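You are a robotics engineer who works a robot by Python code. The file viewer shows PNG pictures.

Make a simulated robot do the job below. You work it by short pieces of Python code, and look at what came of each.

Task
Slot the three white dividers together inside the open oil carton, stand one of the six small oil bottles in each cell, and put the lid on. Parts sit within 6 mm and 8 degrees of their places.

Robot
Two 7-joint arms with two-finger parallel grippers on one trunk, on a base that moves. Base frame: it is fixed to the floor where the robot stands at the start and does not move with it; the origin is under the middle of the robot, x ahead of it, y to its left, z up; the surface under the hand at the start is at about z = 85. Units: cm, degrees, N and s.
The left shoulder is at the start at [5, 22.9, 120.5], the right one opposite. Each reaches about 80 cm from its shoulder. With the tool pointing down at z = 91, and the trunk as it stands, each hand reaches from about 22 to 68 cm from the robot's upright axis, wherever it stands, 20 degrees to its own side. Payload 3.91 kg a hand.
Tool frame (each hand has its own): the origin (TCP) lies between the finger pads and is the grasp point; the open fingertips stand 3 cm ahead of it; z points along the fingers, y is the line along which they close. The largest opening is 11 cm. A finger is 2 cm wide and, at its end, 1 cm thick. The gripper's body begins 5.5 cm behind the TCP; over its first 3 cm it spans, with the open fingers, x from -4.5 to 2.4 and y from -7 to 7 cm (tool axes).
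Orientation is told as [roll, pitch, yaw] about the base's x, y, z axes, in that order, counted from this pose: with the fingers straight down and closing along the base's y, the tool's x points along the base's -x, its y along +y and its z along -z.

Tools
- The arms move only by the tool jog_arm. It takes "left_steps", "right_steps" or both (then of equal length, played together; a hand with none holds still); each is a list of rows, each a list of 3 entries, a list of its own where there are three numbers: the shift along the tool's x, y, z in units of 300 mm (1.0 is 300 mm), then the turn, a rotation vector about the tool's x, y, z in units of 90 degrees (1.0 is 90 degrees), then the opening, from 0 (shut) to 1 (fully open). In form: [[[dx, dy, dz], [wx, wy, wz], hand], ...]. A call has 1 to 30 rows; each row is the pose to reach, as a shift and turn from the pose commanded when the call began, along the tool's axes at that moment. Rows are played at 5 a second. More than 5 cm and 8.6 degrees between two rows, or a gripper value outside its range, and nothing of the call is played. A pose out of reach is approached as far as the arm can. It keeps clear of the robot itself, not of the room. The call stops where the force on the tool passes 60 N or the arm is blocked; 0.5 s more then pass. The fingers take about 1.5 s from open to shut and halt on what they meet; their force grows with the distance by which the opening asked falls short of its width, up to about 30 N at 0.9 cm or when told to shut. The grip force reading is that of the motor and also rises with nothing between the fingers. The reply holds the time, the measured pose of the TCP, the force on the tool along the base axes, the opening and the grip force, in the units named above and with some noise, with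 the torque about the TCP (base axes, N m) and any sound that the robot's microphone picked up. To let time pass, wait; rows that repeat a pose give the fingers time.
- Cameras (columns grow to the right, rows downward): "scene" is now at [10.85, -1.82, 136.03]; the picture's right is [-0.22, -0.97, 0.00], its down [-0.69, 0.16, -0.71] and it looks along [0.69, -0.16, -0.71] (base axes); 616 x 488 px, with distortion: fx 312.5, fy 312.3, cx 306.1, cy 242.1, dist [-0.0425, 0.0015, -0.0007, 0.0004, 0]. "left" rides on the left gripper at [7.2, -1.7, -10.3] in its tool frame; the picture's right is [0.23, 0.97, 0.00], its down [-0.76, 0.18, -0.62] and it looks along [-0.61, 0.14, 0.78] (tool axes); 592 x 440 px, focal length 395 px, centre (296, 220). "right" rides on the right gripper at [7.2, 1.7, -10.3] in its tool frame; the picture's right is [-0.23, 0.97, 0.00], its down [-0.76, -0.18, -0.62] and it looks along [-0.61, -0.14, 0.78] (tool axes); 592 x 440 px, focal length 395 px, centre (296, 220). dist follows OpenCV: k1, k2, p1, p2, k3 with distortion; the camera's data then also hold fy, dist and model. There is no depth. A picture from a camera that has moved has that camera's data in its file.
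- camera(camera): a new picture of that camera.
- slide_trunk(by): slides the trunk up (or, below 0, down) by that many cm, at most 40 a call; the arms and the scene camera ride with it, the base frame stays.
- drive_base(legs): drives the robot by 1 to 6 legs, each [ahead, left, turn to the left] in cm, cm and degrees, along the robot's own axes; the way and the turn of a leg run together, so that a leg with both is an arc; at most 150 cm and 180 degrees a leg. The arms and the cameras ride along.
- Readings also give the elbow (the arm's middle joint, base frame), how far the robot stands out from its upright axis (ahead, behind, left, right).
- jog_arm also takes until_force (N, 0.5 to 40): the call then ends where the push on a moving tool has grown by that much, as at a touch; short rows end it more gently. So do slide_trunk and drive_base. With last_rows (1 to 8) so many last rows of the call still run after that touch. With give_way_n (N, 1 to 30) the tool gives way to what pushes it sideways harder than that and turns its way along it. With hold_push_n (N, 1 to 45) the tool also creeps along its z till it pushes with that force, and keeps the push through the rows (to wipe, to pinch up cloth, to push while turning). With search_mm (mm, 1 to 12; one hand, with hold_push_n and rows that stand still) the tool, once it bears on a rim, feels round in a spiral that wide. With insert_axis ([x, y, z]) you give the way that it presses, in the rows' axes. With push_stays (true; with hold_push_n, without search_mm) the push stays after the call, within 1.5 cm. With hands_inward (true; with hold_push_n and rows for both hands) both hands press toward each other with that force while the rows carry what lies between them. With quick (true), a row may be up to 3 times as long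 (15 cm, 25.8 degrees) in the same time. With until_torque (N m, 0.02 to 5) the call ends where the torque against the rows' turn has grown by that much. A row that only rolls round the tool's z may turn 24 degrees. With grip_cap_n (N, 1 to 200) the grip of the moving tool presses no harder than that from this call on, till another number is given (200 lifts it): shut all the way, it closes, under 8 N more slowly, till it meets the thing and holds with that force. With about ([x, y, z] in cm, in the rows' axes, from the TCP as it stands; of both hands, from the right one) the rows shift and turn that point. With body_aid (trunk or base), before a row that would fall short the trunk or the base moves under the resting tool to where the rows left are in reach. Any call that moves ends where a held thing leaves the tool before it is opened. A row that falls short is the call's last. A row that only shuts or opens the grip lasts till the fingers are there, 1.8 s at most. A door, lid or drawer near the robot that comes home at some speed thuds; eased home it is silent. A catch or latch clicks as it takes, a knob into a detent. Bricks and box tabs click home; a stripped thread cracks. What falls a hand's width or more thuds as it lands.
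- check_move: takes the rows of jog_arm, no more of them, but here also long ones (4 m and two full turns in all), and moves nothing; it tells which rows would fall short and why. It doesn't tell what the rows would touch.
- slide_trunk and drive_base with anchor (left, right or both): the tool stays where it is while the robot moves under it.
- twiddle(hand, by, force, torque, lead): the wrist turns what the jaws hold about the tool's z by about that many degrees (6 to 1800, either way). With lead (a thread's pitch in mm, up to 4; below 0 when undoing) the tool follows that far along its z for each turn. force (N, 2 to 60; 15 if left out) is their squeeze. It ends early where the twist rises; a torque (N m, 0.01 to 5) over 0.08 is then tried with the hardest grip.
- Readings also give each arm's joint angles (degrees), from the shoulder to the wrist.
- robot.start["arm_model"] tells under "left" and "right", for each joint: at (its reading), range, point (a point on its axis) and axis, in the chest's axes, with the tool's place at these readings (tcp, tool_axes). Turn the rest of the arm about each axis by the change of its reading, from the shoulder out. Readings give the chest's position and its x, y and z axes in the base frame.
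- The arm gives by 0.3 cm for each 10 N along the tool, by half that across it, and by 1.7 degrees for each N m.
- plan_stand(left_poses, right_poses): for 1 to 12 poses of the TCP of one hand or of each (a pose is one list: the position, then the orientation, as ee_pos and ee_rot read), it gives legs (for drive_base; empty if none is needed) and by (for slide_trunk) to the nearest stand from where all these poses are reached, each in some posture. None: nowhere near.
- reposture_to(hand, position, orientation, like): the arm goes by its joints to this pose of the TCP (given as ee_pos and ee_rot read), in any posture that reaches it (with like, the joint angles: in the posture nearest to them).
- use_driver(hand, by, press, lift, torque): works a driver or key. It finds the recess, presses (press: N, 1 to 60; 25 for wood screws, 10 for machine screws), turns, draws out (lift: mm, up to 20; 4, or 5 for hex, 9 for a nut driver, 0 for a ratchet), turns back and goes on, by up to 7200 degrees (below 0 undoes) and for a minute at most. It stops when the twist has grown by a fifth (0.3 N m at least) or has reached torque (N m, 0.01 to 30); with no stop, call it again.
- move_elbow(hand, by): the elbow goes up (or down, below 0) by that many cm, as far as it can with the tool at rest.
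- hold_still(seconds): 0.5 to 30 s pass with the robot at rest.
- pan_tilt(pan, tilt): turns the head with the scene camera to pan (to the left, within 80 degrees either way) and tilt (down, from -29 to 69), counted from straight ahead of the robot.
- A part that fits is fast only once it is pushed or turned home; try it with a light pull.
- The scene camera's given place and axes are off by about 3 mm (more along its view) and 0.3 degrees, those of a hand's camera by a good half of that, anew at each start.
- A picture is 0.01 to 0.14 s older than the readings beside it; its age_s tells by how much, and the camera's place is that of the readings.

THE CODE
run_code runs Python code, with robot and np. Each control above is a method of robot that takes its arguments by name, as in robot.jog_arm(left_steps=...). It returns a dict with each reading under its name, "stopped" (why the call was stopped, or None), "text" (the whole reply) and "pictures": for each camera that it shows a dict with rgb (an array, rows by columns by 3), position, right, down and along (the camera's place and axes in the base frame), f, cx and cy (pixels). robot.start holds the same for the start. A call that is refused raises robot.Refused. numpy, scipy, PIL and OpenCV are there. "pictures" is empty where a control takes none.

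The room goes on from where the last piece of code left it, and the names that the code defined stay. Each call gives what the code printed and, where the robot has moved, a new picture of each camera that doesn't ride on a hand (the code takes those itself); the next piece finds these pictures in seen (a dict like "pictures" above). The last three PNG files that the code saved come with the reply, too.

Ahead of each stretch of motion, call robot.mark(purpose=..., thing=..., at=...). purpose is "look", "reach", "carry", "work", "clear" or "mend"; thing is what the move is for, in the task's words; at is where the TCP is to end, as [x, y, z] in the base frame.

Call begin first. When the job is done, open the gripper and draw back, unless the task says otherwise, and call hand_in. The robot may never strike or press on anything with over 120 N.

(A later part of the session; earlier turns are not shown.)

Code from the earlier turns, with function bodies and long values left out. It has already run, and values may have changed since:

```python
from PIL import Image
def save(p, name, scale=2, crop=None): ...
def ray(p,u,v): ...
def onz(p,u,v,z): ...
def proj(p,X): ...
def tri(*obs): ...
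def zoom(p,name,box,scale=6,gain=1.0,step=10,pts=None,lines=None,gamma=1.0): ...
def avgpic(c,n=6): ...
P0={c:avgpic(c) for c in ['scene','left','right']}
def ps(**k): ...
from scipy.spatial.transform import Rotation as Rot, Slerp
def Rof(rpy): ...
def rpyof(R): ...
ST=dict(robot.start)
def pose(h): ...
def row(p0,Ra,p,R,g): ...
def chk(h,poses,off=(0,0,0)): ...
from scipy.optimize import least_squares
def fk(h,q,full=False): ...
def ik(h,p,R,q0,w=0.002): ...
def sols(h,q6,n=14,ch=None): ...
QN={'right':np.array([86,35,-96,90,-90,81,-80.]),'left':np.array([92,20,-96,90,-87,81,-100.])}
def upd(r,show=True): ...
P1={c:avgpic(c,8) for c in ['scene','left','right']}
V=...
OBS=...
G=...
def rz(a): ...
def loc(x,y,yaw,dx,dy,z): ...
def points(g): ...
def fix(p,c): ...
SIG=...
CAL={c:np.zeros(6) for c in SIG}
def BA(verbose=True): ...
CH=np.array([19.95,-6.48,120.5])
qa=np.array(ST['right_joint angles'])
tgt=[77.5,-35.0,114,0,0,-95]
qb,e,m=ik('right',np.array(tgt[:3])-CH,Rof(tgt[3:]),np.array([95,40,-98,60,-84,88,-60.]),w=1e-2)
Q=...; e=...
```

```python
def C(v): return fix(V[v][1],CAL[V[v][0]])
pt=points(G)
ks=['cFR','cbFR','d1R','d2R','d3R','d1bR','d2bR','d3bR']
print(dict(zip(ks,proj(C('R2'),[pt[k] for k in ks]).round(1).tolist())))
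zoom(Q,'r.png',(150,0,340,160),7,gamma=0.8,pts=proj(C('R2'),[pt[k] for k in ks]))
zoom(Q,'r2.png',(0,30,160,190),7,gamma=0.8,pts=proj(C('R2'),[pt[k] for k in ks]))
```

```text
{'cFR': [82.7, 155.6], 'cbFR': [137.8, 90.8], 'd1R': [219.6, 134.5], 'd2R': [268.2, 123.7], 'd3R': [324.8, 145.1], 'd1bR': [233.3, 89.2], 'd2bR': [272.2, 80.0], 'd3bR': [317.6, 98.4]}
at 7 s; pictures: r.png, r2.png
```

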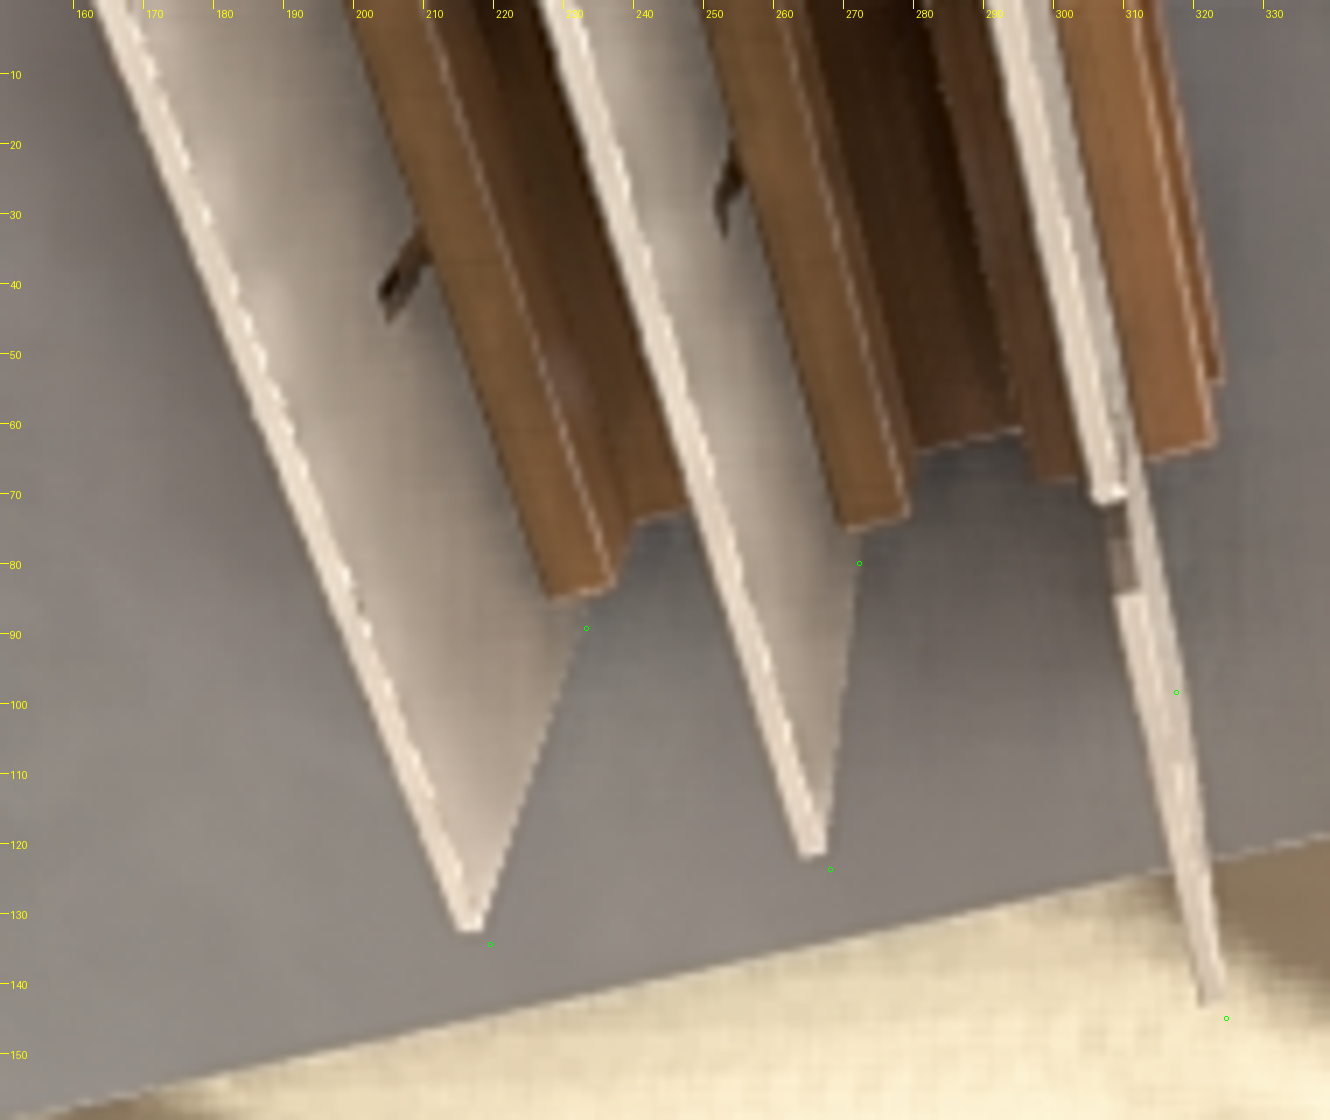

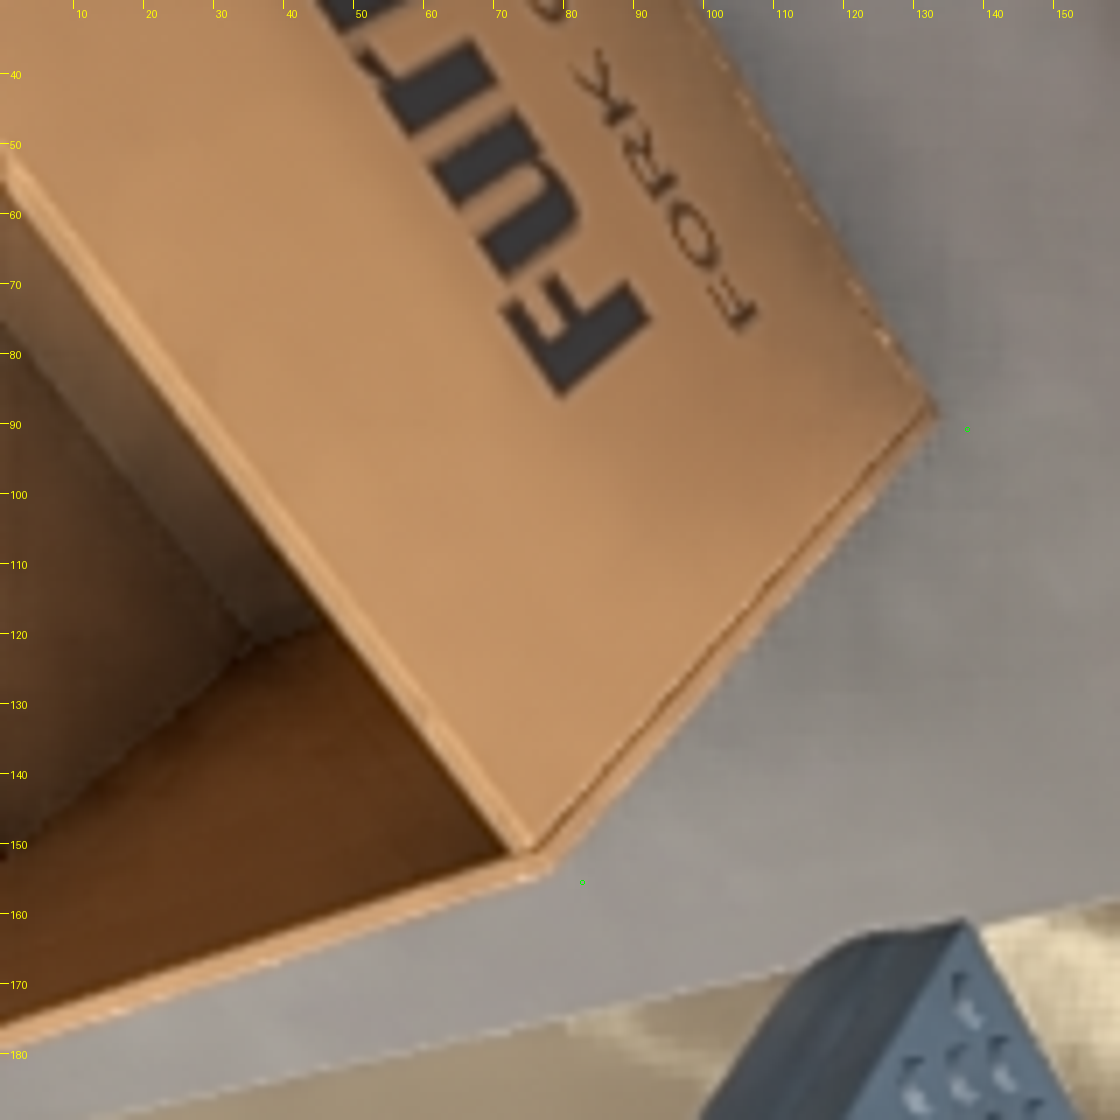

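```python
OBS['R2']=dict(d1R=(216.8,132.6),d2R=(265.9,121.8),d3R=(322.6,142.9),cFR=(78.5,154.2),cbFR=(133.9,88.4))
BA()
def toolcam(h):
    s=1 if h=='right' else -1
    p=V['R0' if h=='right' else 'L0'][1]
    return p
def montage(names,out):
    ims=[Image.open(n) for n in names];W=sum(i.width for i in ims);H=max(i.height for i in ims)
    m=Image.new('RGB',(W,H));x=0
    for i in ims: m.paste(i,(x,0));x+=i.width
    m.save(out)
zoom(Q,'a.png',(110,150,170,220),10,gamma=0.7);zoom(P1['right'],'b.png',(425,80,485,160),10,gamma=0.7);montage(['a.png','b.png'],'m1.png')
zoom(P1['left'],'a.png',(105,80,165,160),10,gamma=0.7);zoom(P1['left'],'b.png',(410,150,470,220),10,gamma=0.7);montage(['a.png','b.png'],'m2.png')
zoom(P0['right'],'a.png',(110,150,170,220),10,gamma=0.7);zoom(Q,'b.png',(425,80,485,160),10,gamma=0.7);montage(['a.png','b.png'],'m3.png')
import os;os.remove('a.png');os.remove('b.png')
```

```text
cost 28.296653510085086 261
{'zt': (85.01, 0.2), 'cx': (54.42, 0.06), 'cy': (-28.31, 0.06), 'cyaw': (0.2, 0.14), 'cL': (17.26, 0.05), 'cW': (11.66, 0.04), 'cz': (98.2, 0.18), 'lx': (59.1, 0.11), 'ly': (1.49, 0.1), 'lyaw': (-4.8, 0.13), 'lL': (18.25, 0.06), 'lW': (12.55, 0.05), 'lz': (88.2, 0.2), 'bz': (97.4, 0.18), 'b1x': (47.37, 0.09), 'b1y': (-12.2, 0.08), 'b2x': (47.28, 0.1), 'b2y': (-0.18, 0.1), 'b3x': (47.58, 0.11), 'b3y': (11.44, 0.12), 'b4x': (63.51, 0.1), 'b4y': (-13.44, 0.09), 'b5x': (72.48, 0.1), 'b5y': (-18.66, 0.09), 'b6x': (78.94, 0.14), 'b6y': (-7.86, 0.1), 'd1x': (70.29, 0.06), 'd1y': (-34.2, 0.05), 'd1yaw': (-4.99, 0.33), 'd2x': (74.28, 0.06), 'd2y': (-34.55, 0.05), 'd2yaw': (-4.77, 0.37), 'd3x': (78.26, 0.06), 'd3y': (-34.89, 0.06), 'd3yaw': (-5.15, 0.24), 'dz': (95.47, 0.19), 'dzb': (85.51, 0.23), 'sL': (10.95, 0.05), 'dL': (16.59, 0.07)}
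scene [ 0.43  0.27 -0.55  0.01 -0.09  0.03] [0.15 0.15 0.16 0.11 0.12 0.1 ]
left [ 0.07  0.01 -0.07 -0.09 -0.07 -0.06] [0.11 0.12 0.16 0.13 0.13 0.11]
right [ 0.34  0.09  0.25 -0.05  0.23  0.26] [0.1  0.12 0.16 0.11 0.13 0.11]
S0 [ 0.   -0.   -0.   -0.    0.01  0.01] {'cbNR': [0.2, 0.8]}
R0 [ 0.   -0.    0.    0.01  0.   -0.  ] {}
L0 [ 0.    0.01 -0.   -0.02 -0.   -0.  ] {}
S1 [-0.    0.   -0.    0.   -0.01 -0.01] {'b5': [0.7, 0.8]}
L1 [ 0.   -0.01  0.    0.01 -0.    0.  ] {}
R1 [ 0.    0.01 -0.01 -0.01 -0.    0.01] {}
R2 [ 0.   -0.    0.   -0.01  0.01  0.  ] {}
at 7 s; pictures: m1.png, m2.png, m3.png
```

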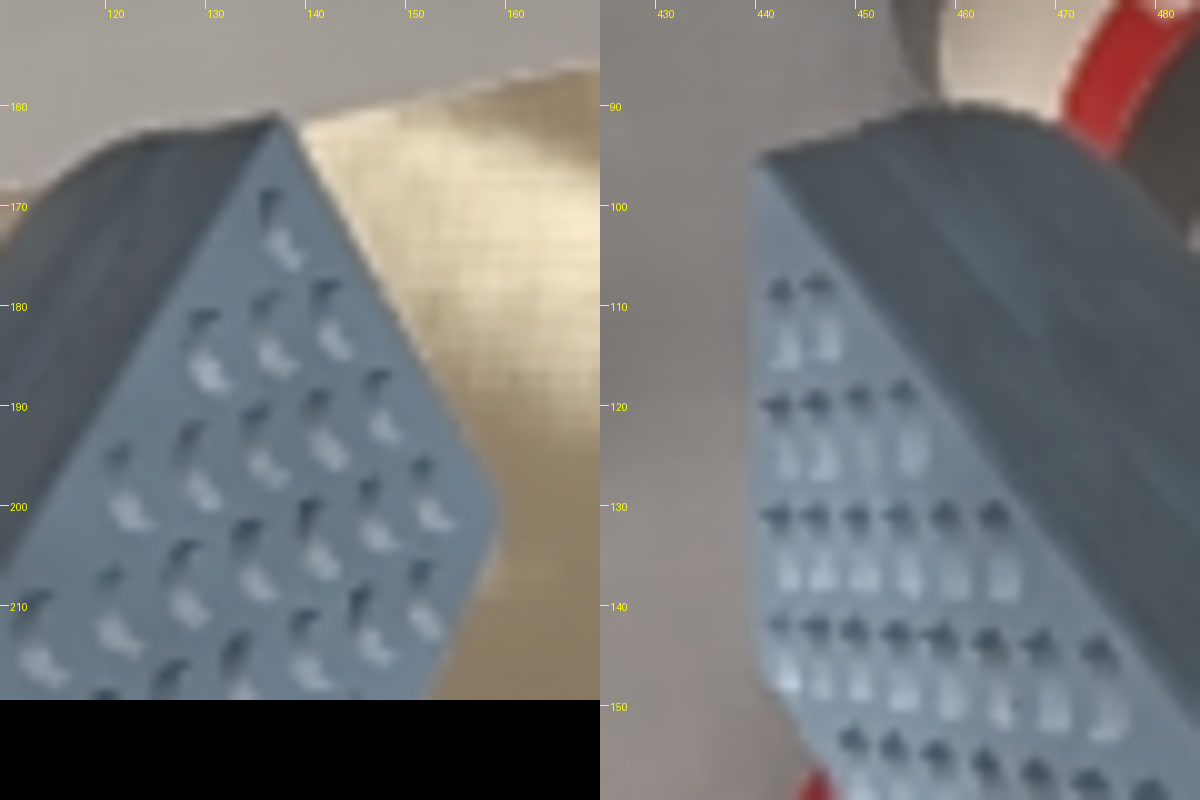

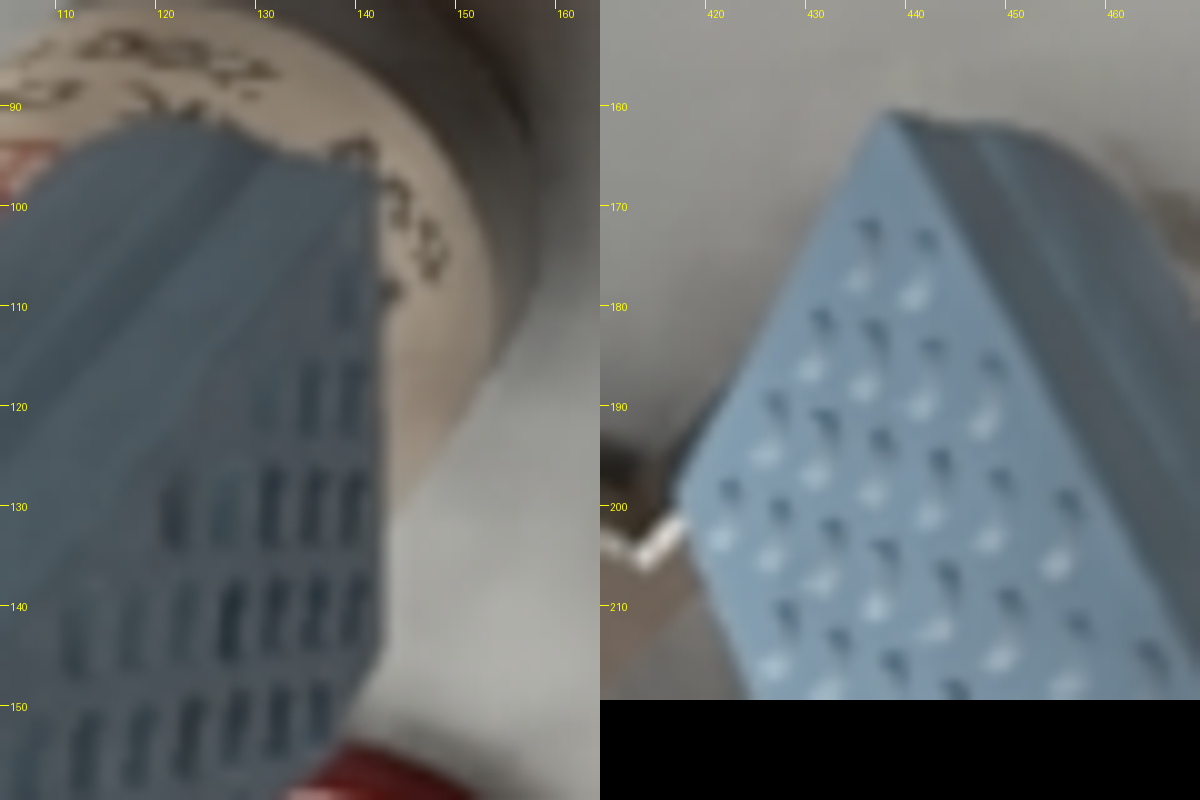

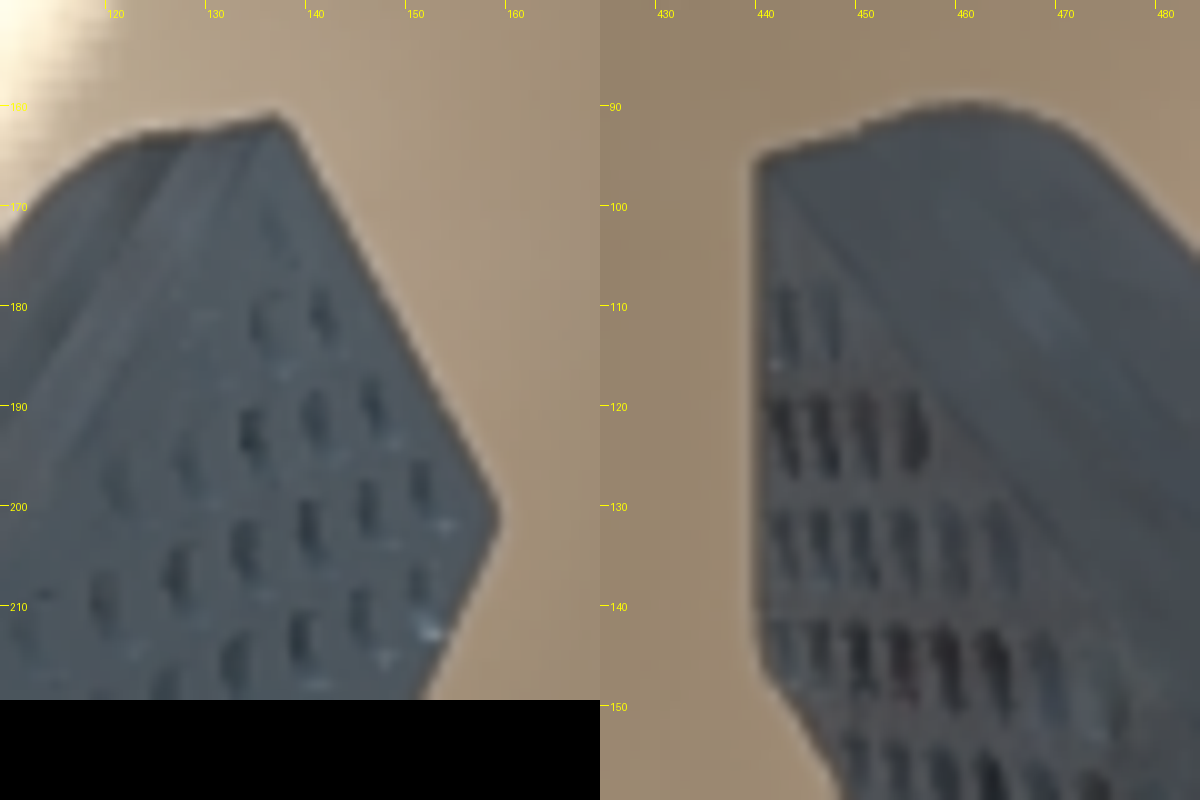

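```python
def sample(c,n=12):
    rs=[robot.camera(camera=c) for i in range(n)]
    return rs
rs=sample('right',16);print(rs[0].keys())
for h in ['right','left']:
    rs=sample(h,20)
    pos=np.array([r['pictures'][h]['position'] for r in rs]);al=np.array([r['pictures'][h]['along'] for r in rs])
    print(h,'cam pos',pos.mean(0),pos.std(0).round(3),np.degrees(al.std(0)).round(3))
    if h+'_ee_pos' in rs[0]:
        e=np.array([r[h+'_ee_pos'] for r in rs]);ro=np.array([r[h+'_ee_rot'] for r in rs])
        print(e.mean(0),e.std(0).round(3),ro.mean(0),ro.std(0).round(3),'clock',rs[-1]['clock'])
        Rm=Rof(ro.mean(0))
        with np.printoptions(precision=4):
            print(Rm.T@(pos.mean(0)-e.mean(0)),[Rm.T@np.mean([r['pictures'][h][k] for r in rs],0) for k in ('right','down','along')])
```

```text
dict_keys(['stopped', 'text', 'taken', 'pictures'])
right cam pos [ 79.84 -27.82 124.37] [0. 0. 0.] [0. 0. 0.]
left cam pos [ 54.37  -6.08 123.96] [0. 0. 0.] [0. 0. 0.]
at 7 s; pictures: none, as the robot has not moved
```

```python
def nominal(h):
    s=1 if h=='right' else -1
    pos=np.array([7.23,s*1.69,-10.33]);al=np.array([0,0,-1.0])-pos;al/=np.linalg.norm(al)
    ri=np.array([-s*1.69,7.23,0]);ri/=np.linalg.norm(ri);dn=np.cross(al,ri)
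    return dict(position=pos,right=ri,down=dn,along=al,f=394.9,cx=296.,cy=220.)
NOM={h:nominal(h) for h in('left','right')}
print(NOM)
def toolof(h,p):
    A=np.stack([p['right'],p['down'],p['along']],1);U,_,Wt=np.linalg.svd(A);A=U@Wt
    N=NOM[h];B=np.stack([N['right'],N['down'],N['along']],1)
    R=A@B.T;return p['position']-R@N['position'],R
for v in V:
    if V[v][0]!='scene':
        p,R=toolof(*V[v]);print(v,p,rpyof(R))
V['TR']=('right',NOM['right']);V['TL']=('left',NOM['left'])
OBS['TR']=dict(fpm=(137.8,160.7),fmm=(160.0,200.8),fpp=(439.8,95.0),fmp=(440.1,145.7))
OBS['TL']=dict(fpm=(142.3,96.2),fmm=(143.2,145.0),fpp=(438.2,160.3),fmp=(417.0,199.3))
G.update(fw=1.0,fy=5.5,fz=3.0)
PRI={'fw':(1,.2),'fy':(5.5,.04),'fz':(3,.1)}
points0=points
def points(g):
    o=points0(g)
    for a,sa in(('p',1),('m',-1)):
        for b,sb in(('p',1),('m',-1)): o['f'+a+b]=np.array([sa*g['fw'],sb*g['fy'],g['fz']])
    return o
EDG={}   # view -> list of (function g-> (A,B), pixel points, sigma)
def BA(verbose=True):
    keys=list(G);vs=sorted(set(OBS)|set(EDG));n=len(keys)
    x0=np.r_[[G[k] for k in keys],np.concatenate([CAL[c] for c in SIG]),np.zeros(6*len(vs))]
    def un(x): return dict(zip(keys,x[:n])),{c:x[n+6*i:n+6*i+6] for i,c in enumerate(SIG)},{v:x[n+18+6*i:n+24+6*i] for i,v in enumerate(vs)}
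    def f(x,det=False):
        g,cal,dv=un(x);pt=points(g);res=[];D={}
        for v in vs:
            c,p=V[v];q=fix(p,cal[c]+dv[v]);D[v]={}
            if v in OBS:
                ks=list(OBS[v])
                e=proj(q,[pt[k] for k in ks])-np.array([OBS[v][k] for k in ks]);res.append(e.ravel()/0.5);D[v]=dict(zip(ks,np.round(e,1).tolist()))
            for nm,fn,px,sg in EDG.get(v,[]):
                a,b=proj(q,np.array(fn(g)));t=(b-a)/np.linalg.norm(b-a);e=(px-a)@np.array([-t[1],t[0]]);res.append(e/sg);D[v][nm]=np.round(e,1).tolist()
            res.append(dv[v]/np.array([.03,.03,.03,.04,.04,.04]))
        for c in SIG: res.append(cal[c]/SIG[c])
        res.append(np.array([(g[k]-m)/s for k,(m,s) in PRI.items()]))
        res.append((x[:n]-x0[:n])/50)
        return D if det else np.concatenate(res)
    s=least_squares(f,x0,loss='soft_l1',f_scale=2.0)
    g,cal,dv=un(s.x);G.update(g);CAL.update(cal)
    sd=np.sqrt(np.diag(np.linalg.inv(s.jac.T@s.jac)))
    if verbose:
        print('cost',s.cost,len(s.fun));print({k:(round(float(g[k]),2),round(float(sd[i]),2)) for i,k in enumerate(keys)})
        for i,c in enumerate(SIG): print(c,cal[c],sd[n+6*i:n+6*i+6])
        for v,d in f(s.x,True).items(): print(v,dv[v],{k:e for k,e in d.items() if max(map(abs,e))>0.7})
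BA()
```

```text
{'left': {'position': array([  7.23,  -1.69, -10.33]), 'right': array([0.23, 0.97, 0.  ]), 'down': array([-0.76,  0.18, -0.62]), 'along': array([-0.61,  0.14,  0.78]), 'f': 394.9, 'cx': 296.0, 'cy': 220.0}, 'right': {'position': array([  7.23,   1.69, -10.33]), 'right': array([-0.23,  0.97,  0.  ]), 'down': array([-0.76, -0.18, -0.62]), 'along': array([-0.61, -0.14,  0.78]), 'f': 394.9, 'cx': 296.0, 'cy': 220.0}}
L0 [ 41.58   2.06 113.6 ] [ 0.04 -0.02 -0.02]
R0 [ 40.37 -31.01 121.09] [-0.05  0.05  0.13]
L1 [ 61.57  -4.41 113.64] [-0.05 -0.09 -0.15]
R1 [ 60.28 -37.47 121.09] [-0.01  0.04 -0.03]
R2 [ 77.5  -34.89 114.05] [ -0.2   -0.07 -94.93]
cost 35.22302590329937 295
{'zt': (84.89, 0.14), 'cx': (54.42, 0.05), 'cy': (-28.31, 0.04), 'cyaw': (0.23, 0.12), 'cL': (17.28, 0.04), 'cW': (11.66, 0.04), 'cz': (98.09, 0.12), 'lx': (59.11, 0.08), 'ly': (1.54, 0.06), 'lyaw': (-4.82, 0.12), 'lL': (18.28, 0.06), 'lW': (12.56, 0.05), 'lz': (88.09, 0.14), 'bz': (97.26, 0.13), 'b1x': (47.39, 0.06), 'b1y': (-12.19, 0.05), 'b2x': (47.33, 0.07), 'b2y': (-0.12, 0.05), 'b3x': (47.62, 0.08), 'b3y': (11.53, 0.07), 'b4x': (63.55, 0.07), 'b4y': (-13.42, 0.05), 'b5x': (72.47, 0.09), 'b5y': (-18.63, 0.07), 'b6x': (79.02, 0.11), 'b6y': (-7.82, 0.07), 'd1x': (70.27, 0.05), 'd1y': (-34.19, 0.04), 'd1yaw': (-4.91, 0.32), 'd2x': (74.26, 0.05), 'd2y': (-34.53, 0.04), 'd2yaw': (-4.72, 0.36), 'd3x': (78.24, 0.05), 'd3y': (-34.86, 0.05), 'd3yaw': (-5.08, 0.22), 'dz': (95.38, 0.13), 'dzb': (85.45, 0.17), 'sL': (10.94, 0.04), 'dL': (16.58, 0.06), 'fw': (0.96, 0.01), 'fy': (5.54, 0.03), 'fz': (2.98, 0.09)}
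scene [ 0.42  0.29 -0.54 -0.04 -0.1   0.05] [0.12 0.12 0.11 0.11 0.11 0.08]
left [ 0.16  0.07 -0.02  0.02 -0.13 -0.04] [0.05 0.07 0.11 0.12 0.12 0.08]
right [ 0.24  0.    0.35 -0.07  0.37  0.19] [0.05 0.07 0.11 0.1  0.09 0.08]
L0 [-0.   -0.   -0.01 -0.01 -0.   -0.  ] {}
L1 [-0.01 -0.02  0.    0.02 -0.01 -0.  ] {}
R0 [ 0.    0.01  0.    0.01 -0.    0.01] {'b1': [0.1, 1.1]}
R1 [ 0.01  0.01 -0.01 -0.01  0.01  0.02] {}
R2 [ 0.01 -0.01  0.   -0.    0.01  0.01] {}
S0 [ 0.    0.   -0.   -0.01  0.01  0.  ] {}
S1 [-0.    0.    0.    0.01 -0.01 -0.  ] {'b5': [0.7, 1.1]}
TL [ 0.01  0.02  0.01 -0.01  0.01  0.  ] {}
TR [-0.02 -0.01  0.    0.   -0.   -0.03] {'fmp': [-0.2, -0.8]}
at 7 s; pictures: none, as the robot has not moved
```

```python
from scipy.interpolate import PchipInterpolator
GRIP={'left':1.0,'right':1.0}
def now(h):
    p=robot.camera(camera=h)['pictures'][h];return toolof(h,p)
def rounded(Pts,rad):
    # polyline with rounded corners, dense; returns points and waypoint parameter
    out=[Pts[0]];par=[0.];n=len(Pts)
    seg=[np.linalg.norm(Pts[i+1]-Pts[i]) for i in range(n-1)]
    cur=Pts[0];cp=0.
    for i in range(1,n):
        if i<n-1 and seg[i-1]>1e-6 and seg[i]>1e-6:
            r=rad[i-1] if hasattr(rad,'__len__') else rad
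            r1=min(r,seg[i-1]*(0.5 if i>1 else 0.95));r2=min(r,seg[i]*(0.5 if i<n-2 else 0.95))
            a=Pts[i]+(Pts[i-1]-Pts[i])*r1/seg[i-1];b=Pts[i]+(Pts[i+1]-Pts[i])*r2/seg[i];pa=i-r1/seg[i-1];pb=i+r2/seg[i]
            for s in np.linspace(0,1,30)[1:]: out.append(cur+(a-cur)*s);par.append(cp+(pa-cp)*s)
            for s in np.linspace(0,1,30)[1:]: out.append((1-s)**2*a+2*s*(1-s)*Pts[i]+s*s*b);par.append(pa+(pb-pa)*s)
            cur=b;cp=pb
        else:
            for s in np.linspace(0,1,30)[1:]: out.append(cur+(Pts[i]-cur)*s);par.append(cp+(i-cp)*s)
            cur=Pts[i];cp=float(i)
    return np.array(out),np.array(par)
def plan(h,way,step=4.0,rad=3.0,n=None,start=None,astep=7.5,ease=True):
    # way: list of (pos, rpy or R, opening 0..1 or None)
    p0,Ra=start if start is not None else now(h)
    Pts=[p0]+[np.array(w[0],float) for w in way]
    Rs=[Ra]+[(Rof(w[1]) if np.ndim(w[1])==1 else w[1]) for w in way]
    gs=[GRIP[h]]
    for w in way: gs.append(gs[-1] if w[2] is None else w[2])
    D,par=rounded(Pts,rad);sl=Slerp(np.arange(len(Rs)),Rot.from_matrix(np.array(Rs)))
    par=np.clip(par,0,len(Rs)-1);RR=sl(par)
    dp=np.linalg.norm(np.diff(D,axis=0),axis=1)/step;da=np.degrees((RR[1:]*RR[:-1].inv()).magnitude())/astep
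    c=np.r_[0,np.cumsum(np.maximum(dp,da)+1e-9)];T=c[-1]
    if n is None: n=max(2,int(np.ceil(T))+(1 if ease else 0))
    w=np.ones(n)
    if ease and n>=3: w[0]=0.6;w[-1]=0.45
    ss=np.cumsum(w)/w.sum()*T
    rows=[];poses=[]
    for s in ss:
        u=float(np.clip(np.interp(s,c,par),0,len(Rs)-1));p=np.array([np.interp(s,c,D[:,k]) for k in range(3)]);R=sl(u).as_matrix()
        g=np.interp(u,np.arange(len(gs)),gs)
        rows.append(row(p0,Ra,p,R,g));poses.append((p,R))
    return rows,poses
def brief(r):
    o={k:r[k] for k in r if k in('clock','stopped')}
    print(o,[l for l in r['text'].split('\n') if not any(l.startswith(a) for a in('left_','right_','clock','trunk','robot x','stands','chest','head'))])
    for h in('left','right'):
        print('  ',h,r[h+'_ee_pos'],r[h+'_ee_rot'],'F',r[h+'_ft_force'],'M',r[h+'_moment'],'open',r[h+'_opening'],'grip',r[h+'_grip_force'],'q',r[h+'_joint angles'])
def go(h,way,check=True,hold=0,kw={},**k):
    rows,poses=plan(h,way,**k)
    rows=rows+[rows[-1]]*hold
    if check:
        t=robot.check_move(**{h+'_steps':rows})['text']
        if 'every row is in reach' not in t: print('NOT MOVED:',t);return None
    r=upd(robot.jog_arm(**{h+'_steps':rows},**kw),False);GRIP[h]=rows[-1][2];brief(r)
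    p,R=now(h);print('   tool by camera',p,rpyof(R),len(rows),'rows')
    return r
def snap(c,name,n=8):
    V[name]=(c,avgpic(c,n));return V[name][1]
robot.mark(purpose='reach',thing='long white divider',at=[78.24,-34.86,95.0])
r=go('right',[([78.24,-34.86,106],[0,0,-95],0.4),([78.24,-34.86,100.5],[0,0,-95],2.6/11)],step=2.5)
Q=snap('right','R3');pt=points(G)
zoom(Q,'r.png',(0,0,592,440),2,step=40,gamma=0.8,lines=[proj(C('R3'),[pt['d%dR'%i],(pt['d%dR'%i]+pt['d%dL'%i])/2]) for i in (1,2,3)])
```

```text
{'stopped': None, 'clock': 8.8} ["right joints allow a turn about the tool's z of: [230.0, -110.0]"]
   left [61.61, -4.51, 113.76] [0.0, 0.0, -0.1] F [-0.3, 0.3, -0.9] M [-0.01, 0.01, 0.01] open 11.01 grip 0.0 q [102.9, 18.2, -83.4, 95.8, -76.6, 99.1, -100.6]
   right [78.29, -34.97, 100.32] [0.1, 0.3, -95.0] F [0.1, 0.2, 0.5] M [0.0, 0.01, 0.0] open 2.57 grip 0.1 q [93.5, 37.7, -98.8, 65.1, -84.5, 84.9, -58.3]
   tool by camera [ 78.3  -34.85 100.28] [  0.15   0.27 -94.84] 7 rows
at 9 s; pictures: scene, r.png
```

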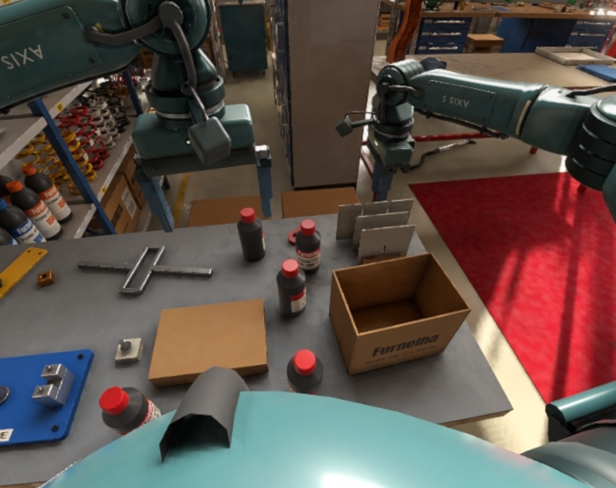

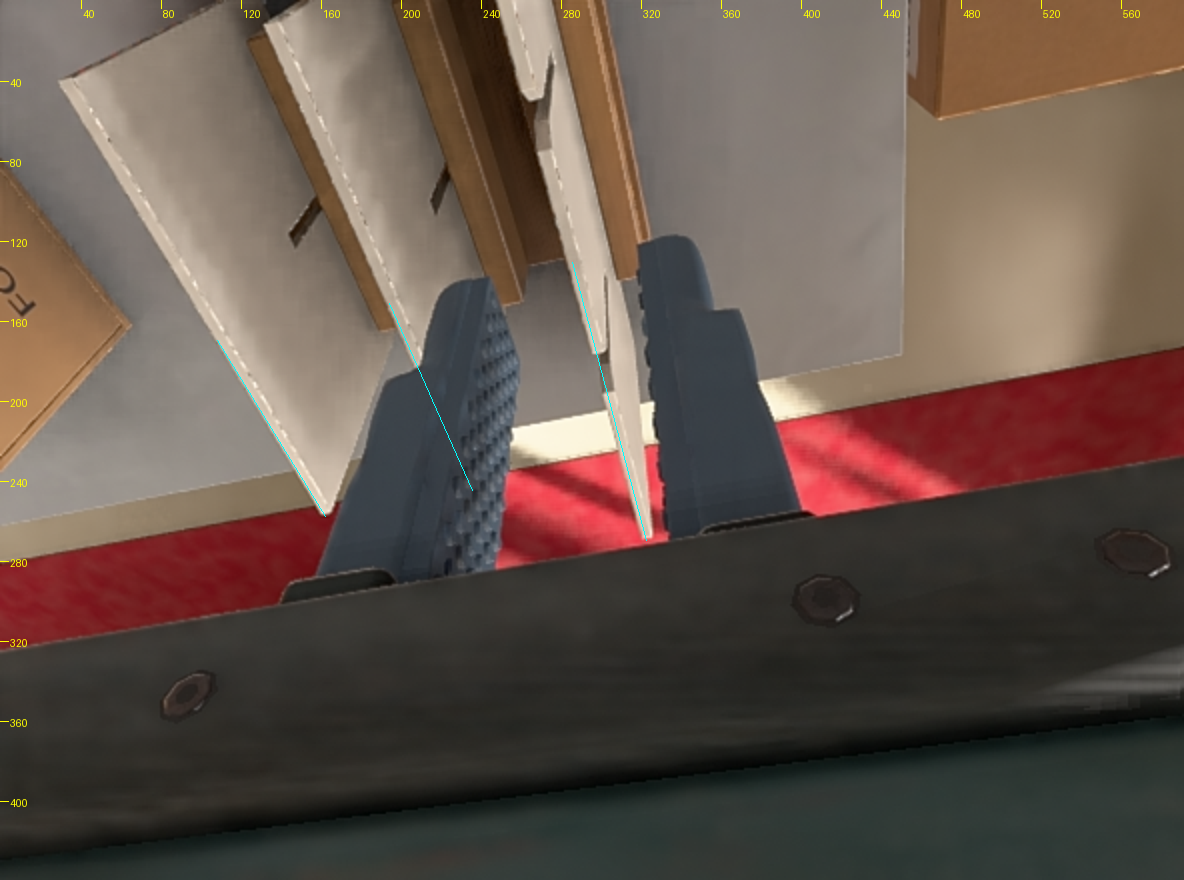

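```python
zoom(Q,'r.png',(240,0,340,140),9,gamma=0.9)
zoom(Q,'r2.png',(260,150,350,280),9,gamma=0.9)
zoom(Q,'a.png',(15,25,75,180),7,gamma=0.9);zoom(Q,'b.png',(120,0,240,180),7,gamma=0.9);montage(['a.png','b.png'],'m1.png');os.remove('a.png');os.remove('b.png')
ks=['d1L','d1R','d2L','d3R','cbFR']
print(dict(zip(ks,proj(C('R3'),[pt[k] for k in ks]).round(1).tolist())))
```

```text
{'d1L': [29.2, 39.7], 'd1R': [162.3, 257.9], 'd2L': [132.8, 11.5], 'd3R': [322.5, 269.7], 'cbFR': [64.9, 162.9]}
at 9 s; pictures: r.png, r2.png, m1.png
```

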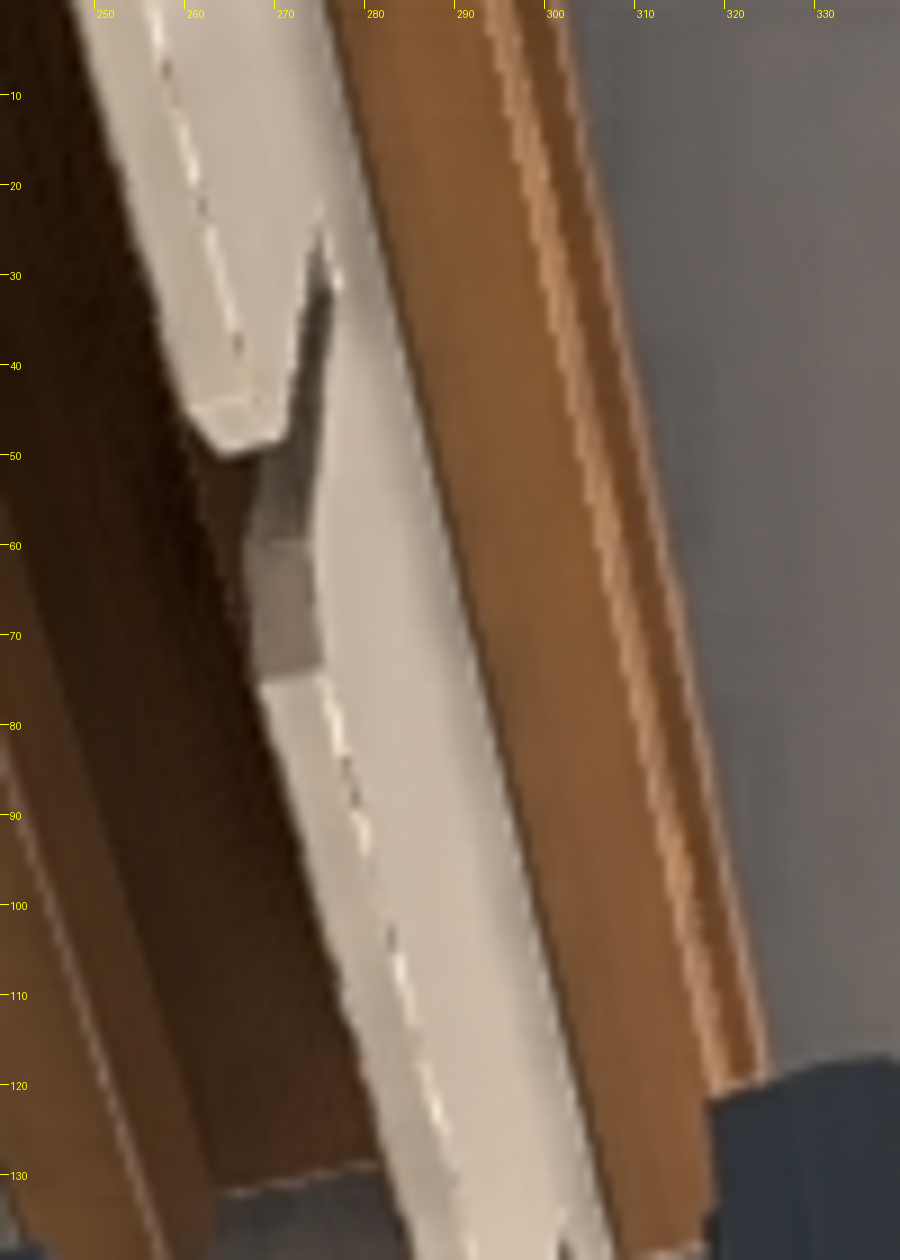

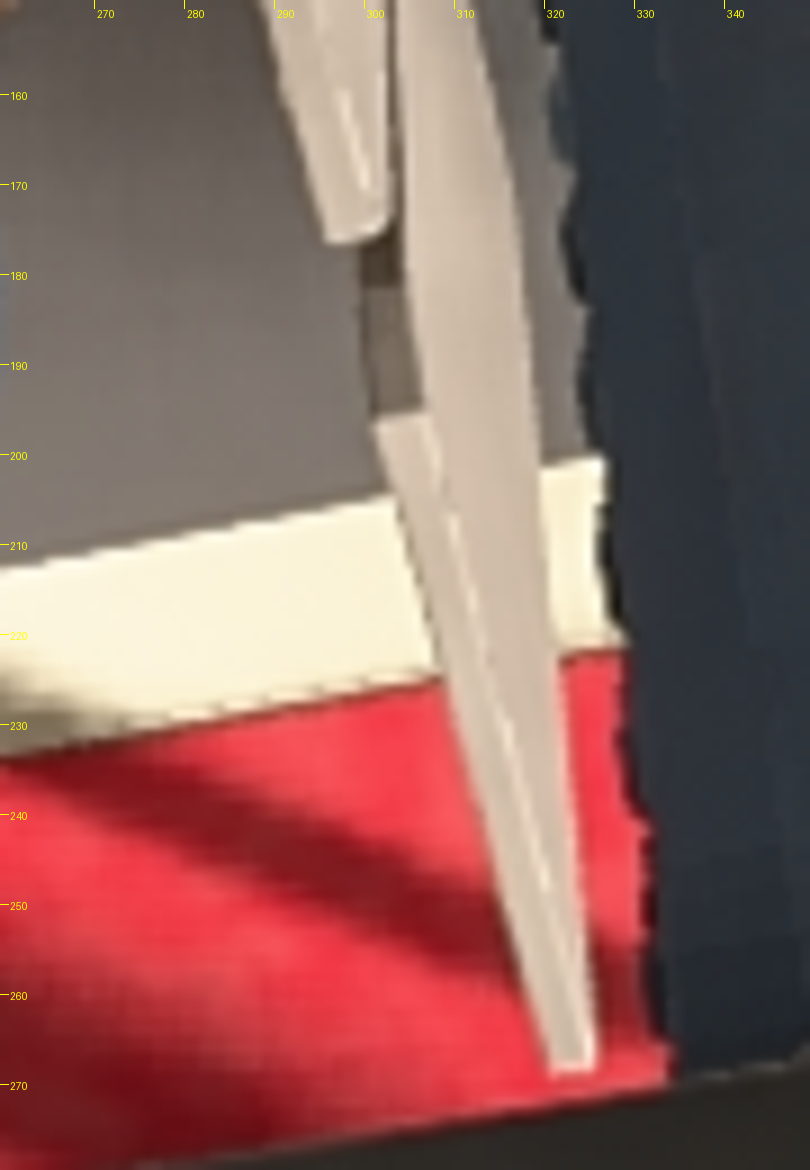

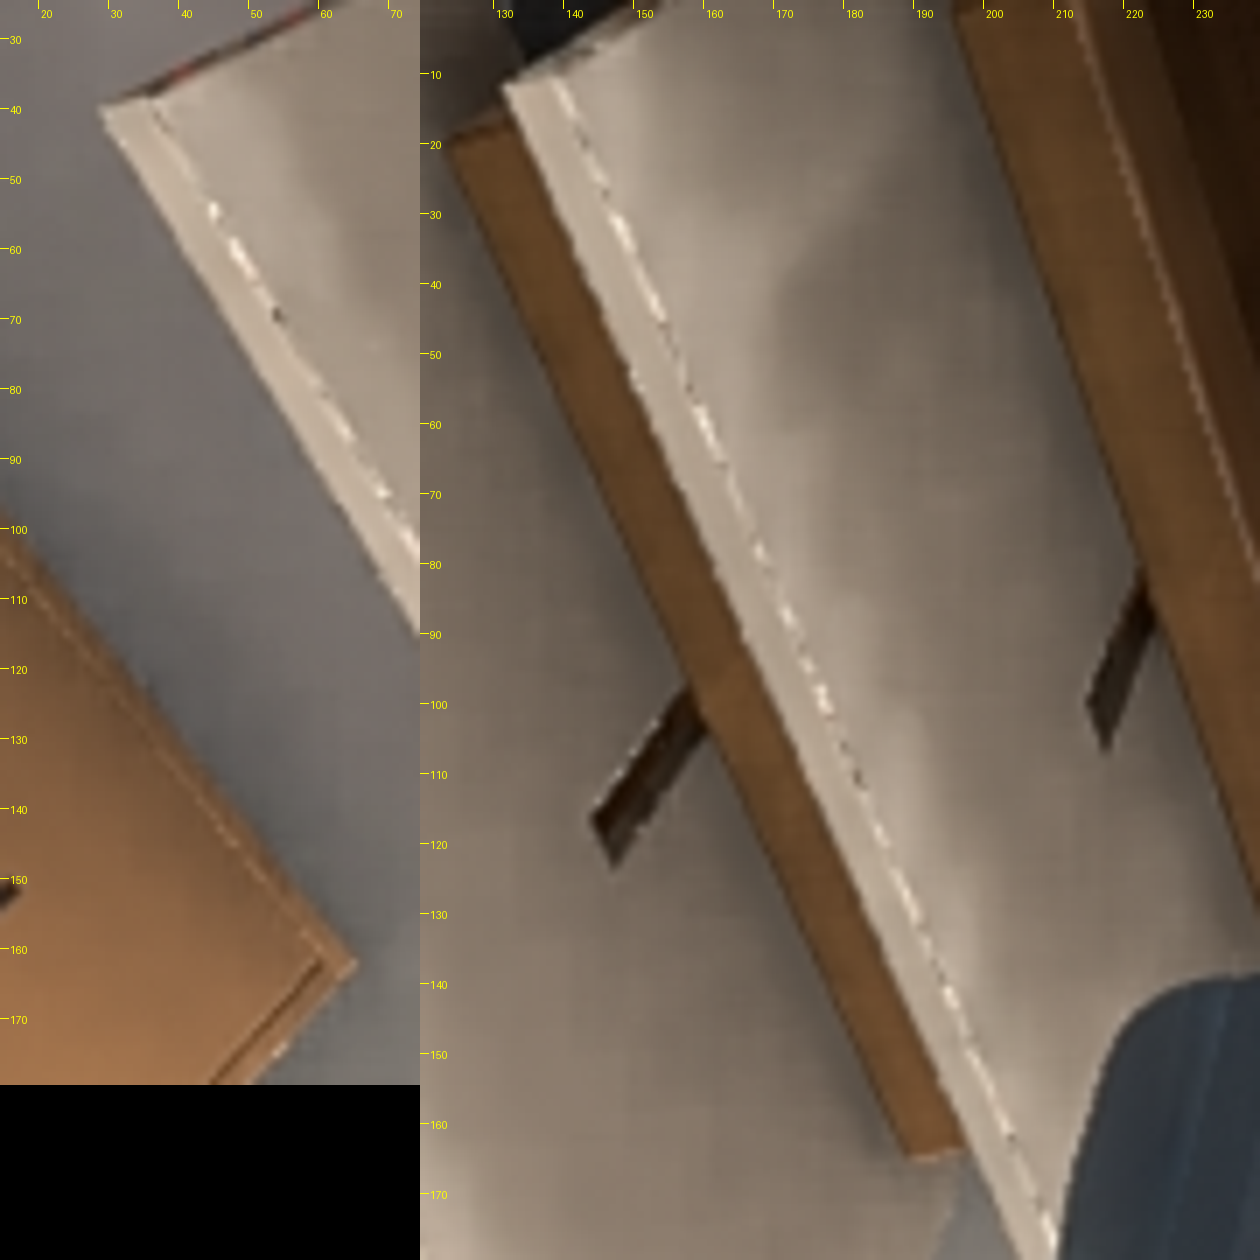

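```python
G.update(sp=2.8,fh=0.6)
points1=points
def points(g):
    o=points1(g)
    for n,y in(('sLo',g['sp']+g['fh']),('sLi',g['sp']-g['fh']),('sRi',-g['sp']+g['fh']),('sRo',-g['sp']-g['fh'])):
        o[n]=loc(g['d3x'],g['d3y'],g['d3yaw'],0,y,g['dz'])
    return o
OBS['R3']=dict(sLo=(263.5,44.3),sLi=(271.8,74.7),sRi=(298.4,176.2),sRo=(304,195.7),d3R=(323.1,268.7),d1L=(32.2,38.9),d2L=(134.8,11.0),cbFR=(65.7,162),d1R=(162.3,257.0))
OBS['R2'].update(sRi=(308.1,71.4),sRo=(310.5,84.4))
OBS['R1'].update(sRo=(320.5,191.8),sRi=(330.7,190.5),sLi=(373.5,185.3),sLo=(383.5,184.2))
BA()
def onplane(p,u,v,P,nrm):
    o,d=ray(p,u,v);return o+d*((P-o)@nrm)/(d@nrm)
def inloc(X,i): return rz(-G['d%dyaw'%i])@(X-[G['d%dx'%i],G['d%dy'%i],0])
for i,uvs in((1,[(144.4,116.4),(147.2,123.6)]),(2,[(214.8,99.8),(217.4,107.3)]),(3,[(274,60),(277,32),(271.5,48.3)])):
    nrm=rz(G['d%dyaw'%i])[:,0];Pp=np.array([G['d%dx'%i],G['d%dy'%i],90])+0.14*nrm
    print(i,[inloc(onplane(C('R3'),*uv,Pp,nrm),i) for uv in uvs])
nrm=rz(G['d3yaw'])[:,0];Pp=np.array([G['d3x'],G['d3y'],90])-0.14*nrm
print([inloc(onplane(C('R1'),*uv,Pp,nrm),3) for uv in [(321.3,166),(325.2,165.6),(369.5,159.8),(373.3,159.3),(327.5,186.5),(378.3,179)]])
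```

```text
cost 43.8642499354261 333
{'zt': (84.8, 0.12), 'cx': (54.4, 0.04), 'cy': (-28.31, 0.03), 'cyaw': (0.25, 0.12), 'cL': (17.29, 0.04), 'cW': (11.66, 0.04), 'cz': (98.05, 0.11), 'lx': (59.1, 0.07), 'ly': (1.57, 0.06), 'lyaw': (-4.82, 0.12), 'lL': (18.3, 0.05), 'lW': (12.56, 0.05), 'lz': (88.03, 0.14), 'bz': (97.22, 0.12), 'b1x': (47.37, 0.06), 'b1y': (-12.18, 0.05), 'b2x': (47.31, 0.07), 'b2y': (-0.1, 0.05), 'b3x': (47.61, 0.07), 'b3y': (11.56, 0.07), 'b4x': (63.54, 0.07), 'b4y': (-13.41, 0.05), 'b5x': (72.46, 0.08), 'b5y': (-18.63, 0.06), 'b6x': (79.02, 0.11), 'b6y': (-7.81, 0.06), 'd1x': (70.28, 0.04), 'd1y': (-34.2, 0.03), 'd1yaw': (-5.2, 0.18), 'd2x': (74.27, 0.04), 'd2y': (-34.55, 0.04), 'd2yaw': (-4.84, 0.22), 'd3x': (78.25, 0.03), 'd3y': (-34.88, 0.04), 'd3yaw': (-4.99, 0.14), 'dz': (95.3, 0.11), 'dzb': (85.35, 0.15), 'sL': (10.94, 0.03), 'dL': (16.6, 0.05), 'fw': (0.96, 0.01), 'fy': (5.55, 0.03), 'fz': (2.99, 0.09), 'sp': (2.87, 0.01), 'fh': (0.55, 0.01)}
scene [ 0.42  0.3  -0.55 -0.07 -0.1   0.06] [0.12 0.12 0.11 0.1  0.11 0.08]
left [ 0.15  0.07 -0.02  0.06 -0.08 -0.01] [0.05 0.07 0.1  0.12 0.11 0.08]
right [ 0.25  0.02  0.35 -0.    0.35  0.16] [0.05 0.06 0.1  0.08 0.08 0.07]
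L0 [ 0.   -0.   -0.01 -0.    0.    0.  ] {}
L1 [-0.01 -0.02  0.    0.02 -0.01 -0.  ] {}
R0 [0.01 0.   0.   0.01 0.   0.01] {'b1': [0.0, 1.2]}
R1 [ 0.01  0.01 -0.   -0.01 -0.    0.02] {}
R2 [ 0.01 -0.02  0.    0.    0.02 -0.  ] {'cbFR': [0.8, 0.5], 'sRi': [-0.6, -1.7]}
R3 [-0.    0.02 -0.01 -0.01 -0.   -0.  ] {}
S0 [ 0.    0.   -0.01 -0.01  0.    0.  ] {'cbNR': [0.3, 0.8]}
S1 [ 0.    0.    0.01  0.01 -0.01 -0.  ] {'b5': [0.7, 1.1]}
TL [ 0.01  0.02  0.   -0.01  0.    0.  ] {}
TR [-0.02 -0.01  0.01  0.   -0.   -0.02] {}
1 [array([ 0.14,  0.2 , 90.21]), array([ 0.14, -0.19, 90.29])]
2 [array([ 0.14,  0.22, 90.24]), array([ 0.14, -0.19, 90.27])]
3 [array([ 0.14,  2.6 , 94.49]), array([ 0.14,  2.65, 90.23]), array([ 0.14,  3.  , 94.33])]
[array([-0.14, -3.05, 90.1 ]), array([-0.14, -2.58, 90.12]), array([-0.14,  2.7 , 90.07]), array([-0.14,  3.15, 90.06]), array([-0.14, -2.62, 94.61]), array([-0.14,  3.02, 94.36])]
at 9 s; pictures: none, as the robot has not moved
```

```python
rows,_=plan('right',[([G['d3x'],G['d3y'],95.1],[0,0,G['d3yaw']-90],1.6/11)],step=1.8)
rows.append([rows[-1][0],rows[-1][1],1.6/11])
rows.append([rows[-1][0],rows[-1][1],0.0])
r=upd(robot.jog_arm(right_steps=rows),False);GRIP['right']=0;brief(r)
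Q=snap('right','R4');p,R=toolof('right',Q);print(p,rpyof(R));pt=points(G)
ks=['sLo','sLi','sRo','d3R','d1L','d2L','cbFR']
zoom(Q,'r.png',(0,0,592,440),2,step=40,gamma=0.8,pts=proj(C('R4'),[pt[k] for k in ks]))
```

```text
{'stopped': None, 'clock': 10.7} ["right joints allow a turn about the tool's z of: [230.0, -110.0]"]
   left [61.6, -4.52, 113.76] [0.0, 0.0, -0.1] F [1.3, -0.1, 0.6] M [0.02, -0.02, 0.01] open 11.01 grip 0.1 q [102.9, 18.2, -83.4, 95.8, -76.6, 99.1, -100.6]
   right [78.28, -34.97, 95.19] [0.1, 0.1, -95.3] F [0.3, 0.9, -0.6] M [0.0, 0.01, -0.01] open 0.23 grip 29.7 q [88.4, 36.9, -99.8, 63.7, -86.4, 79.8, -58.2]
[ 78.31 -34.97  95.1 ] [  0.13  -0.08 -95.3 ]
at 11 s; pictures: scene, r.png
```

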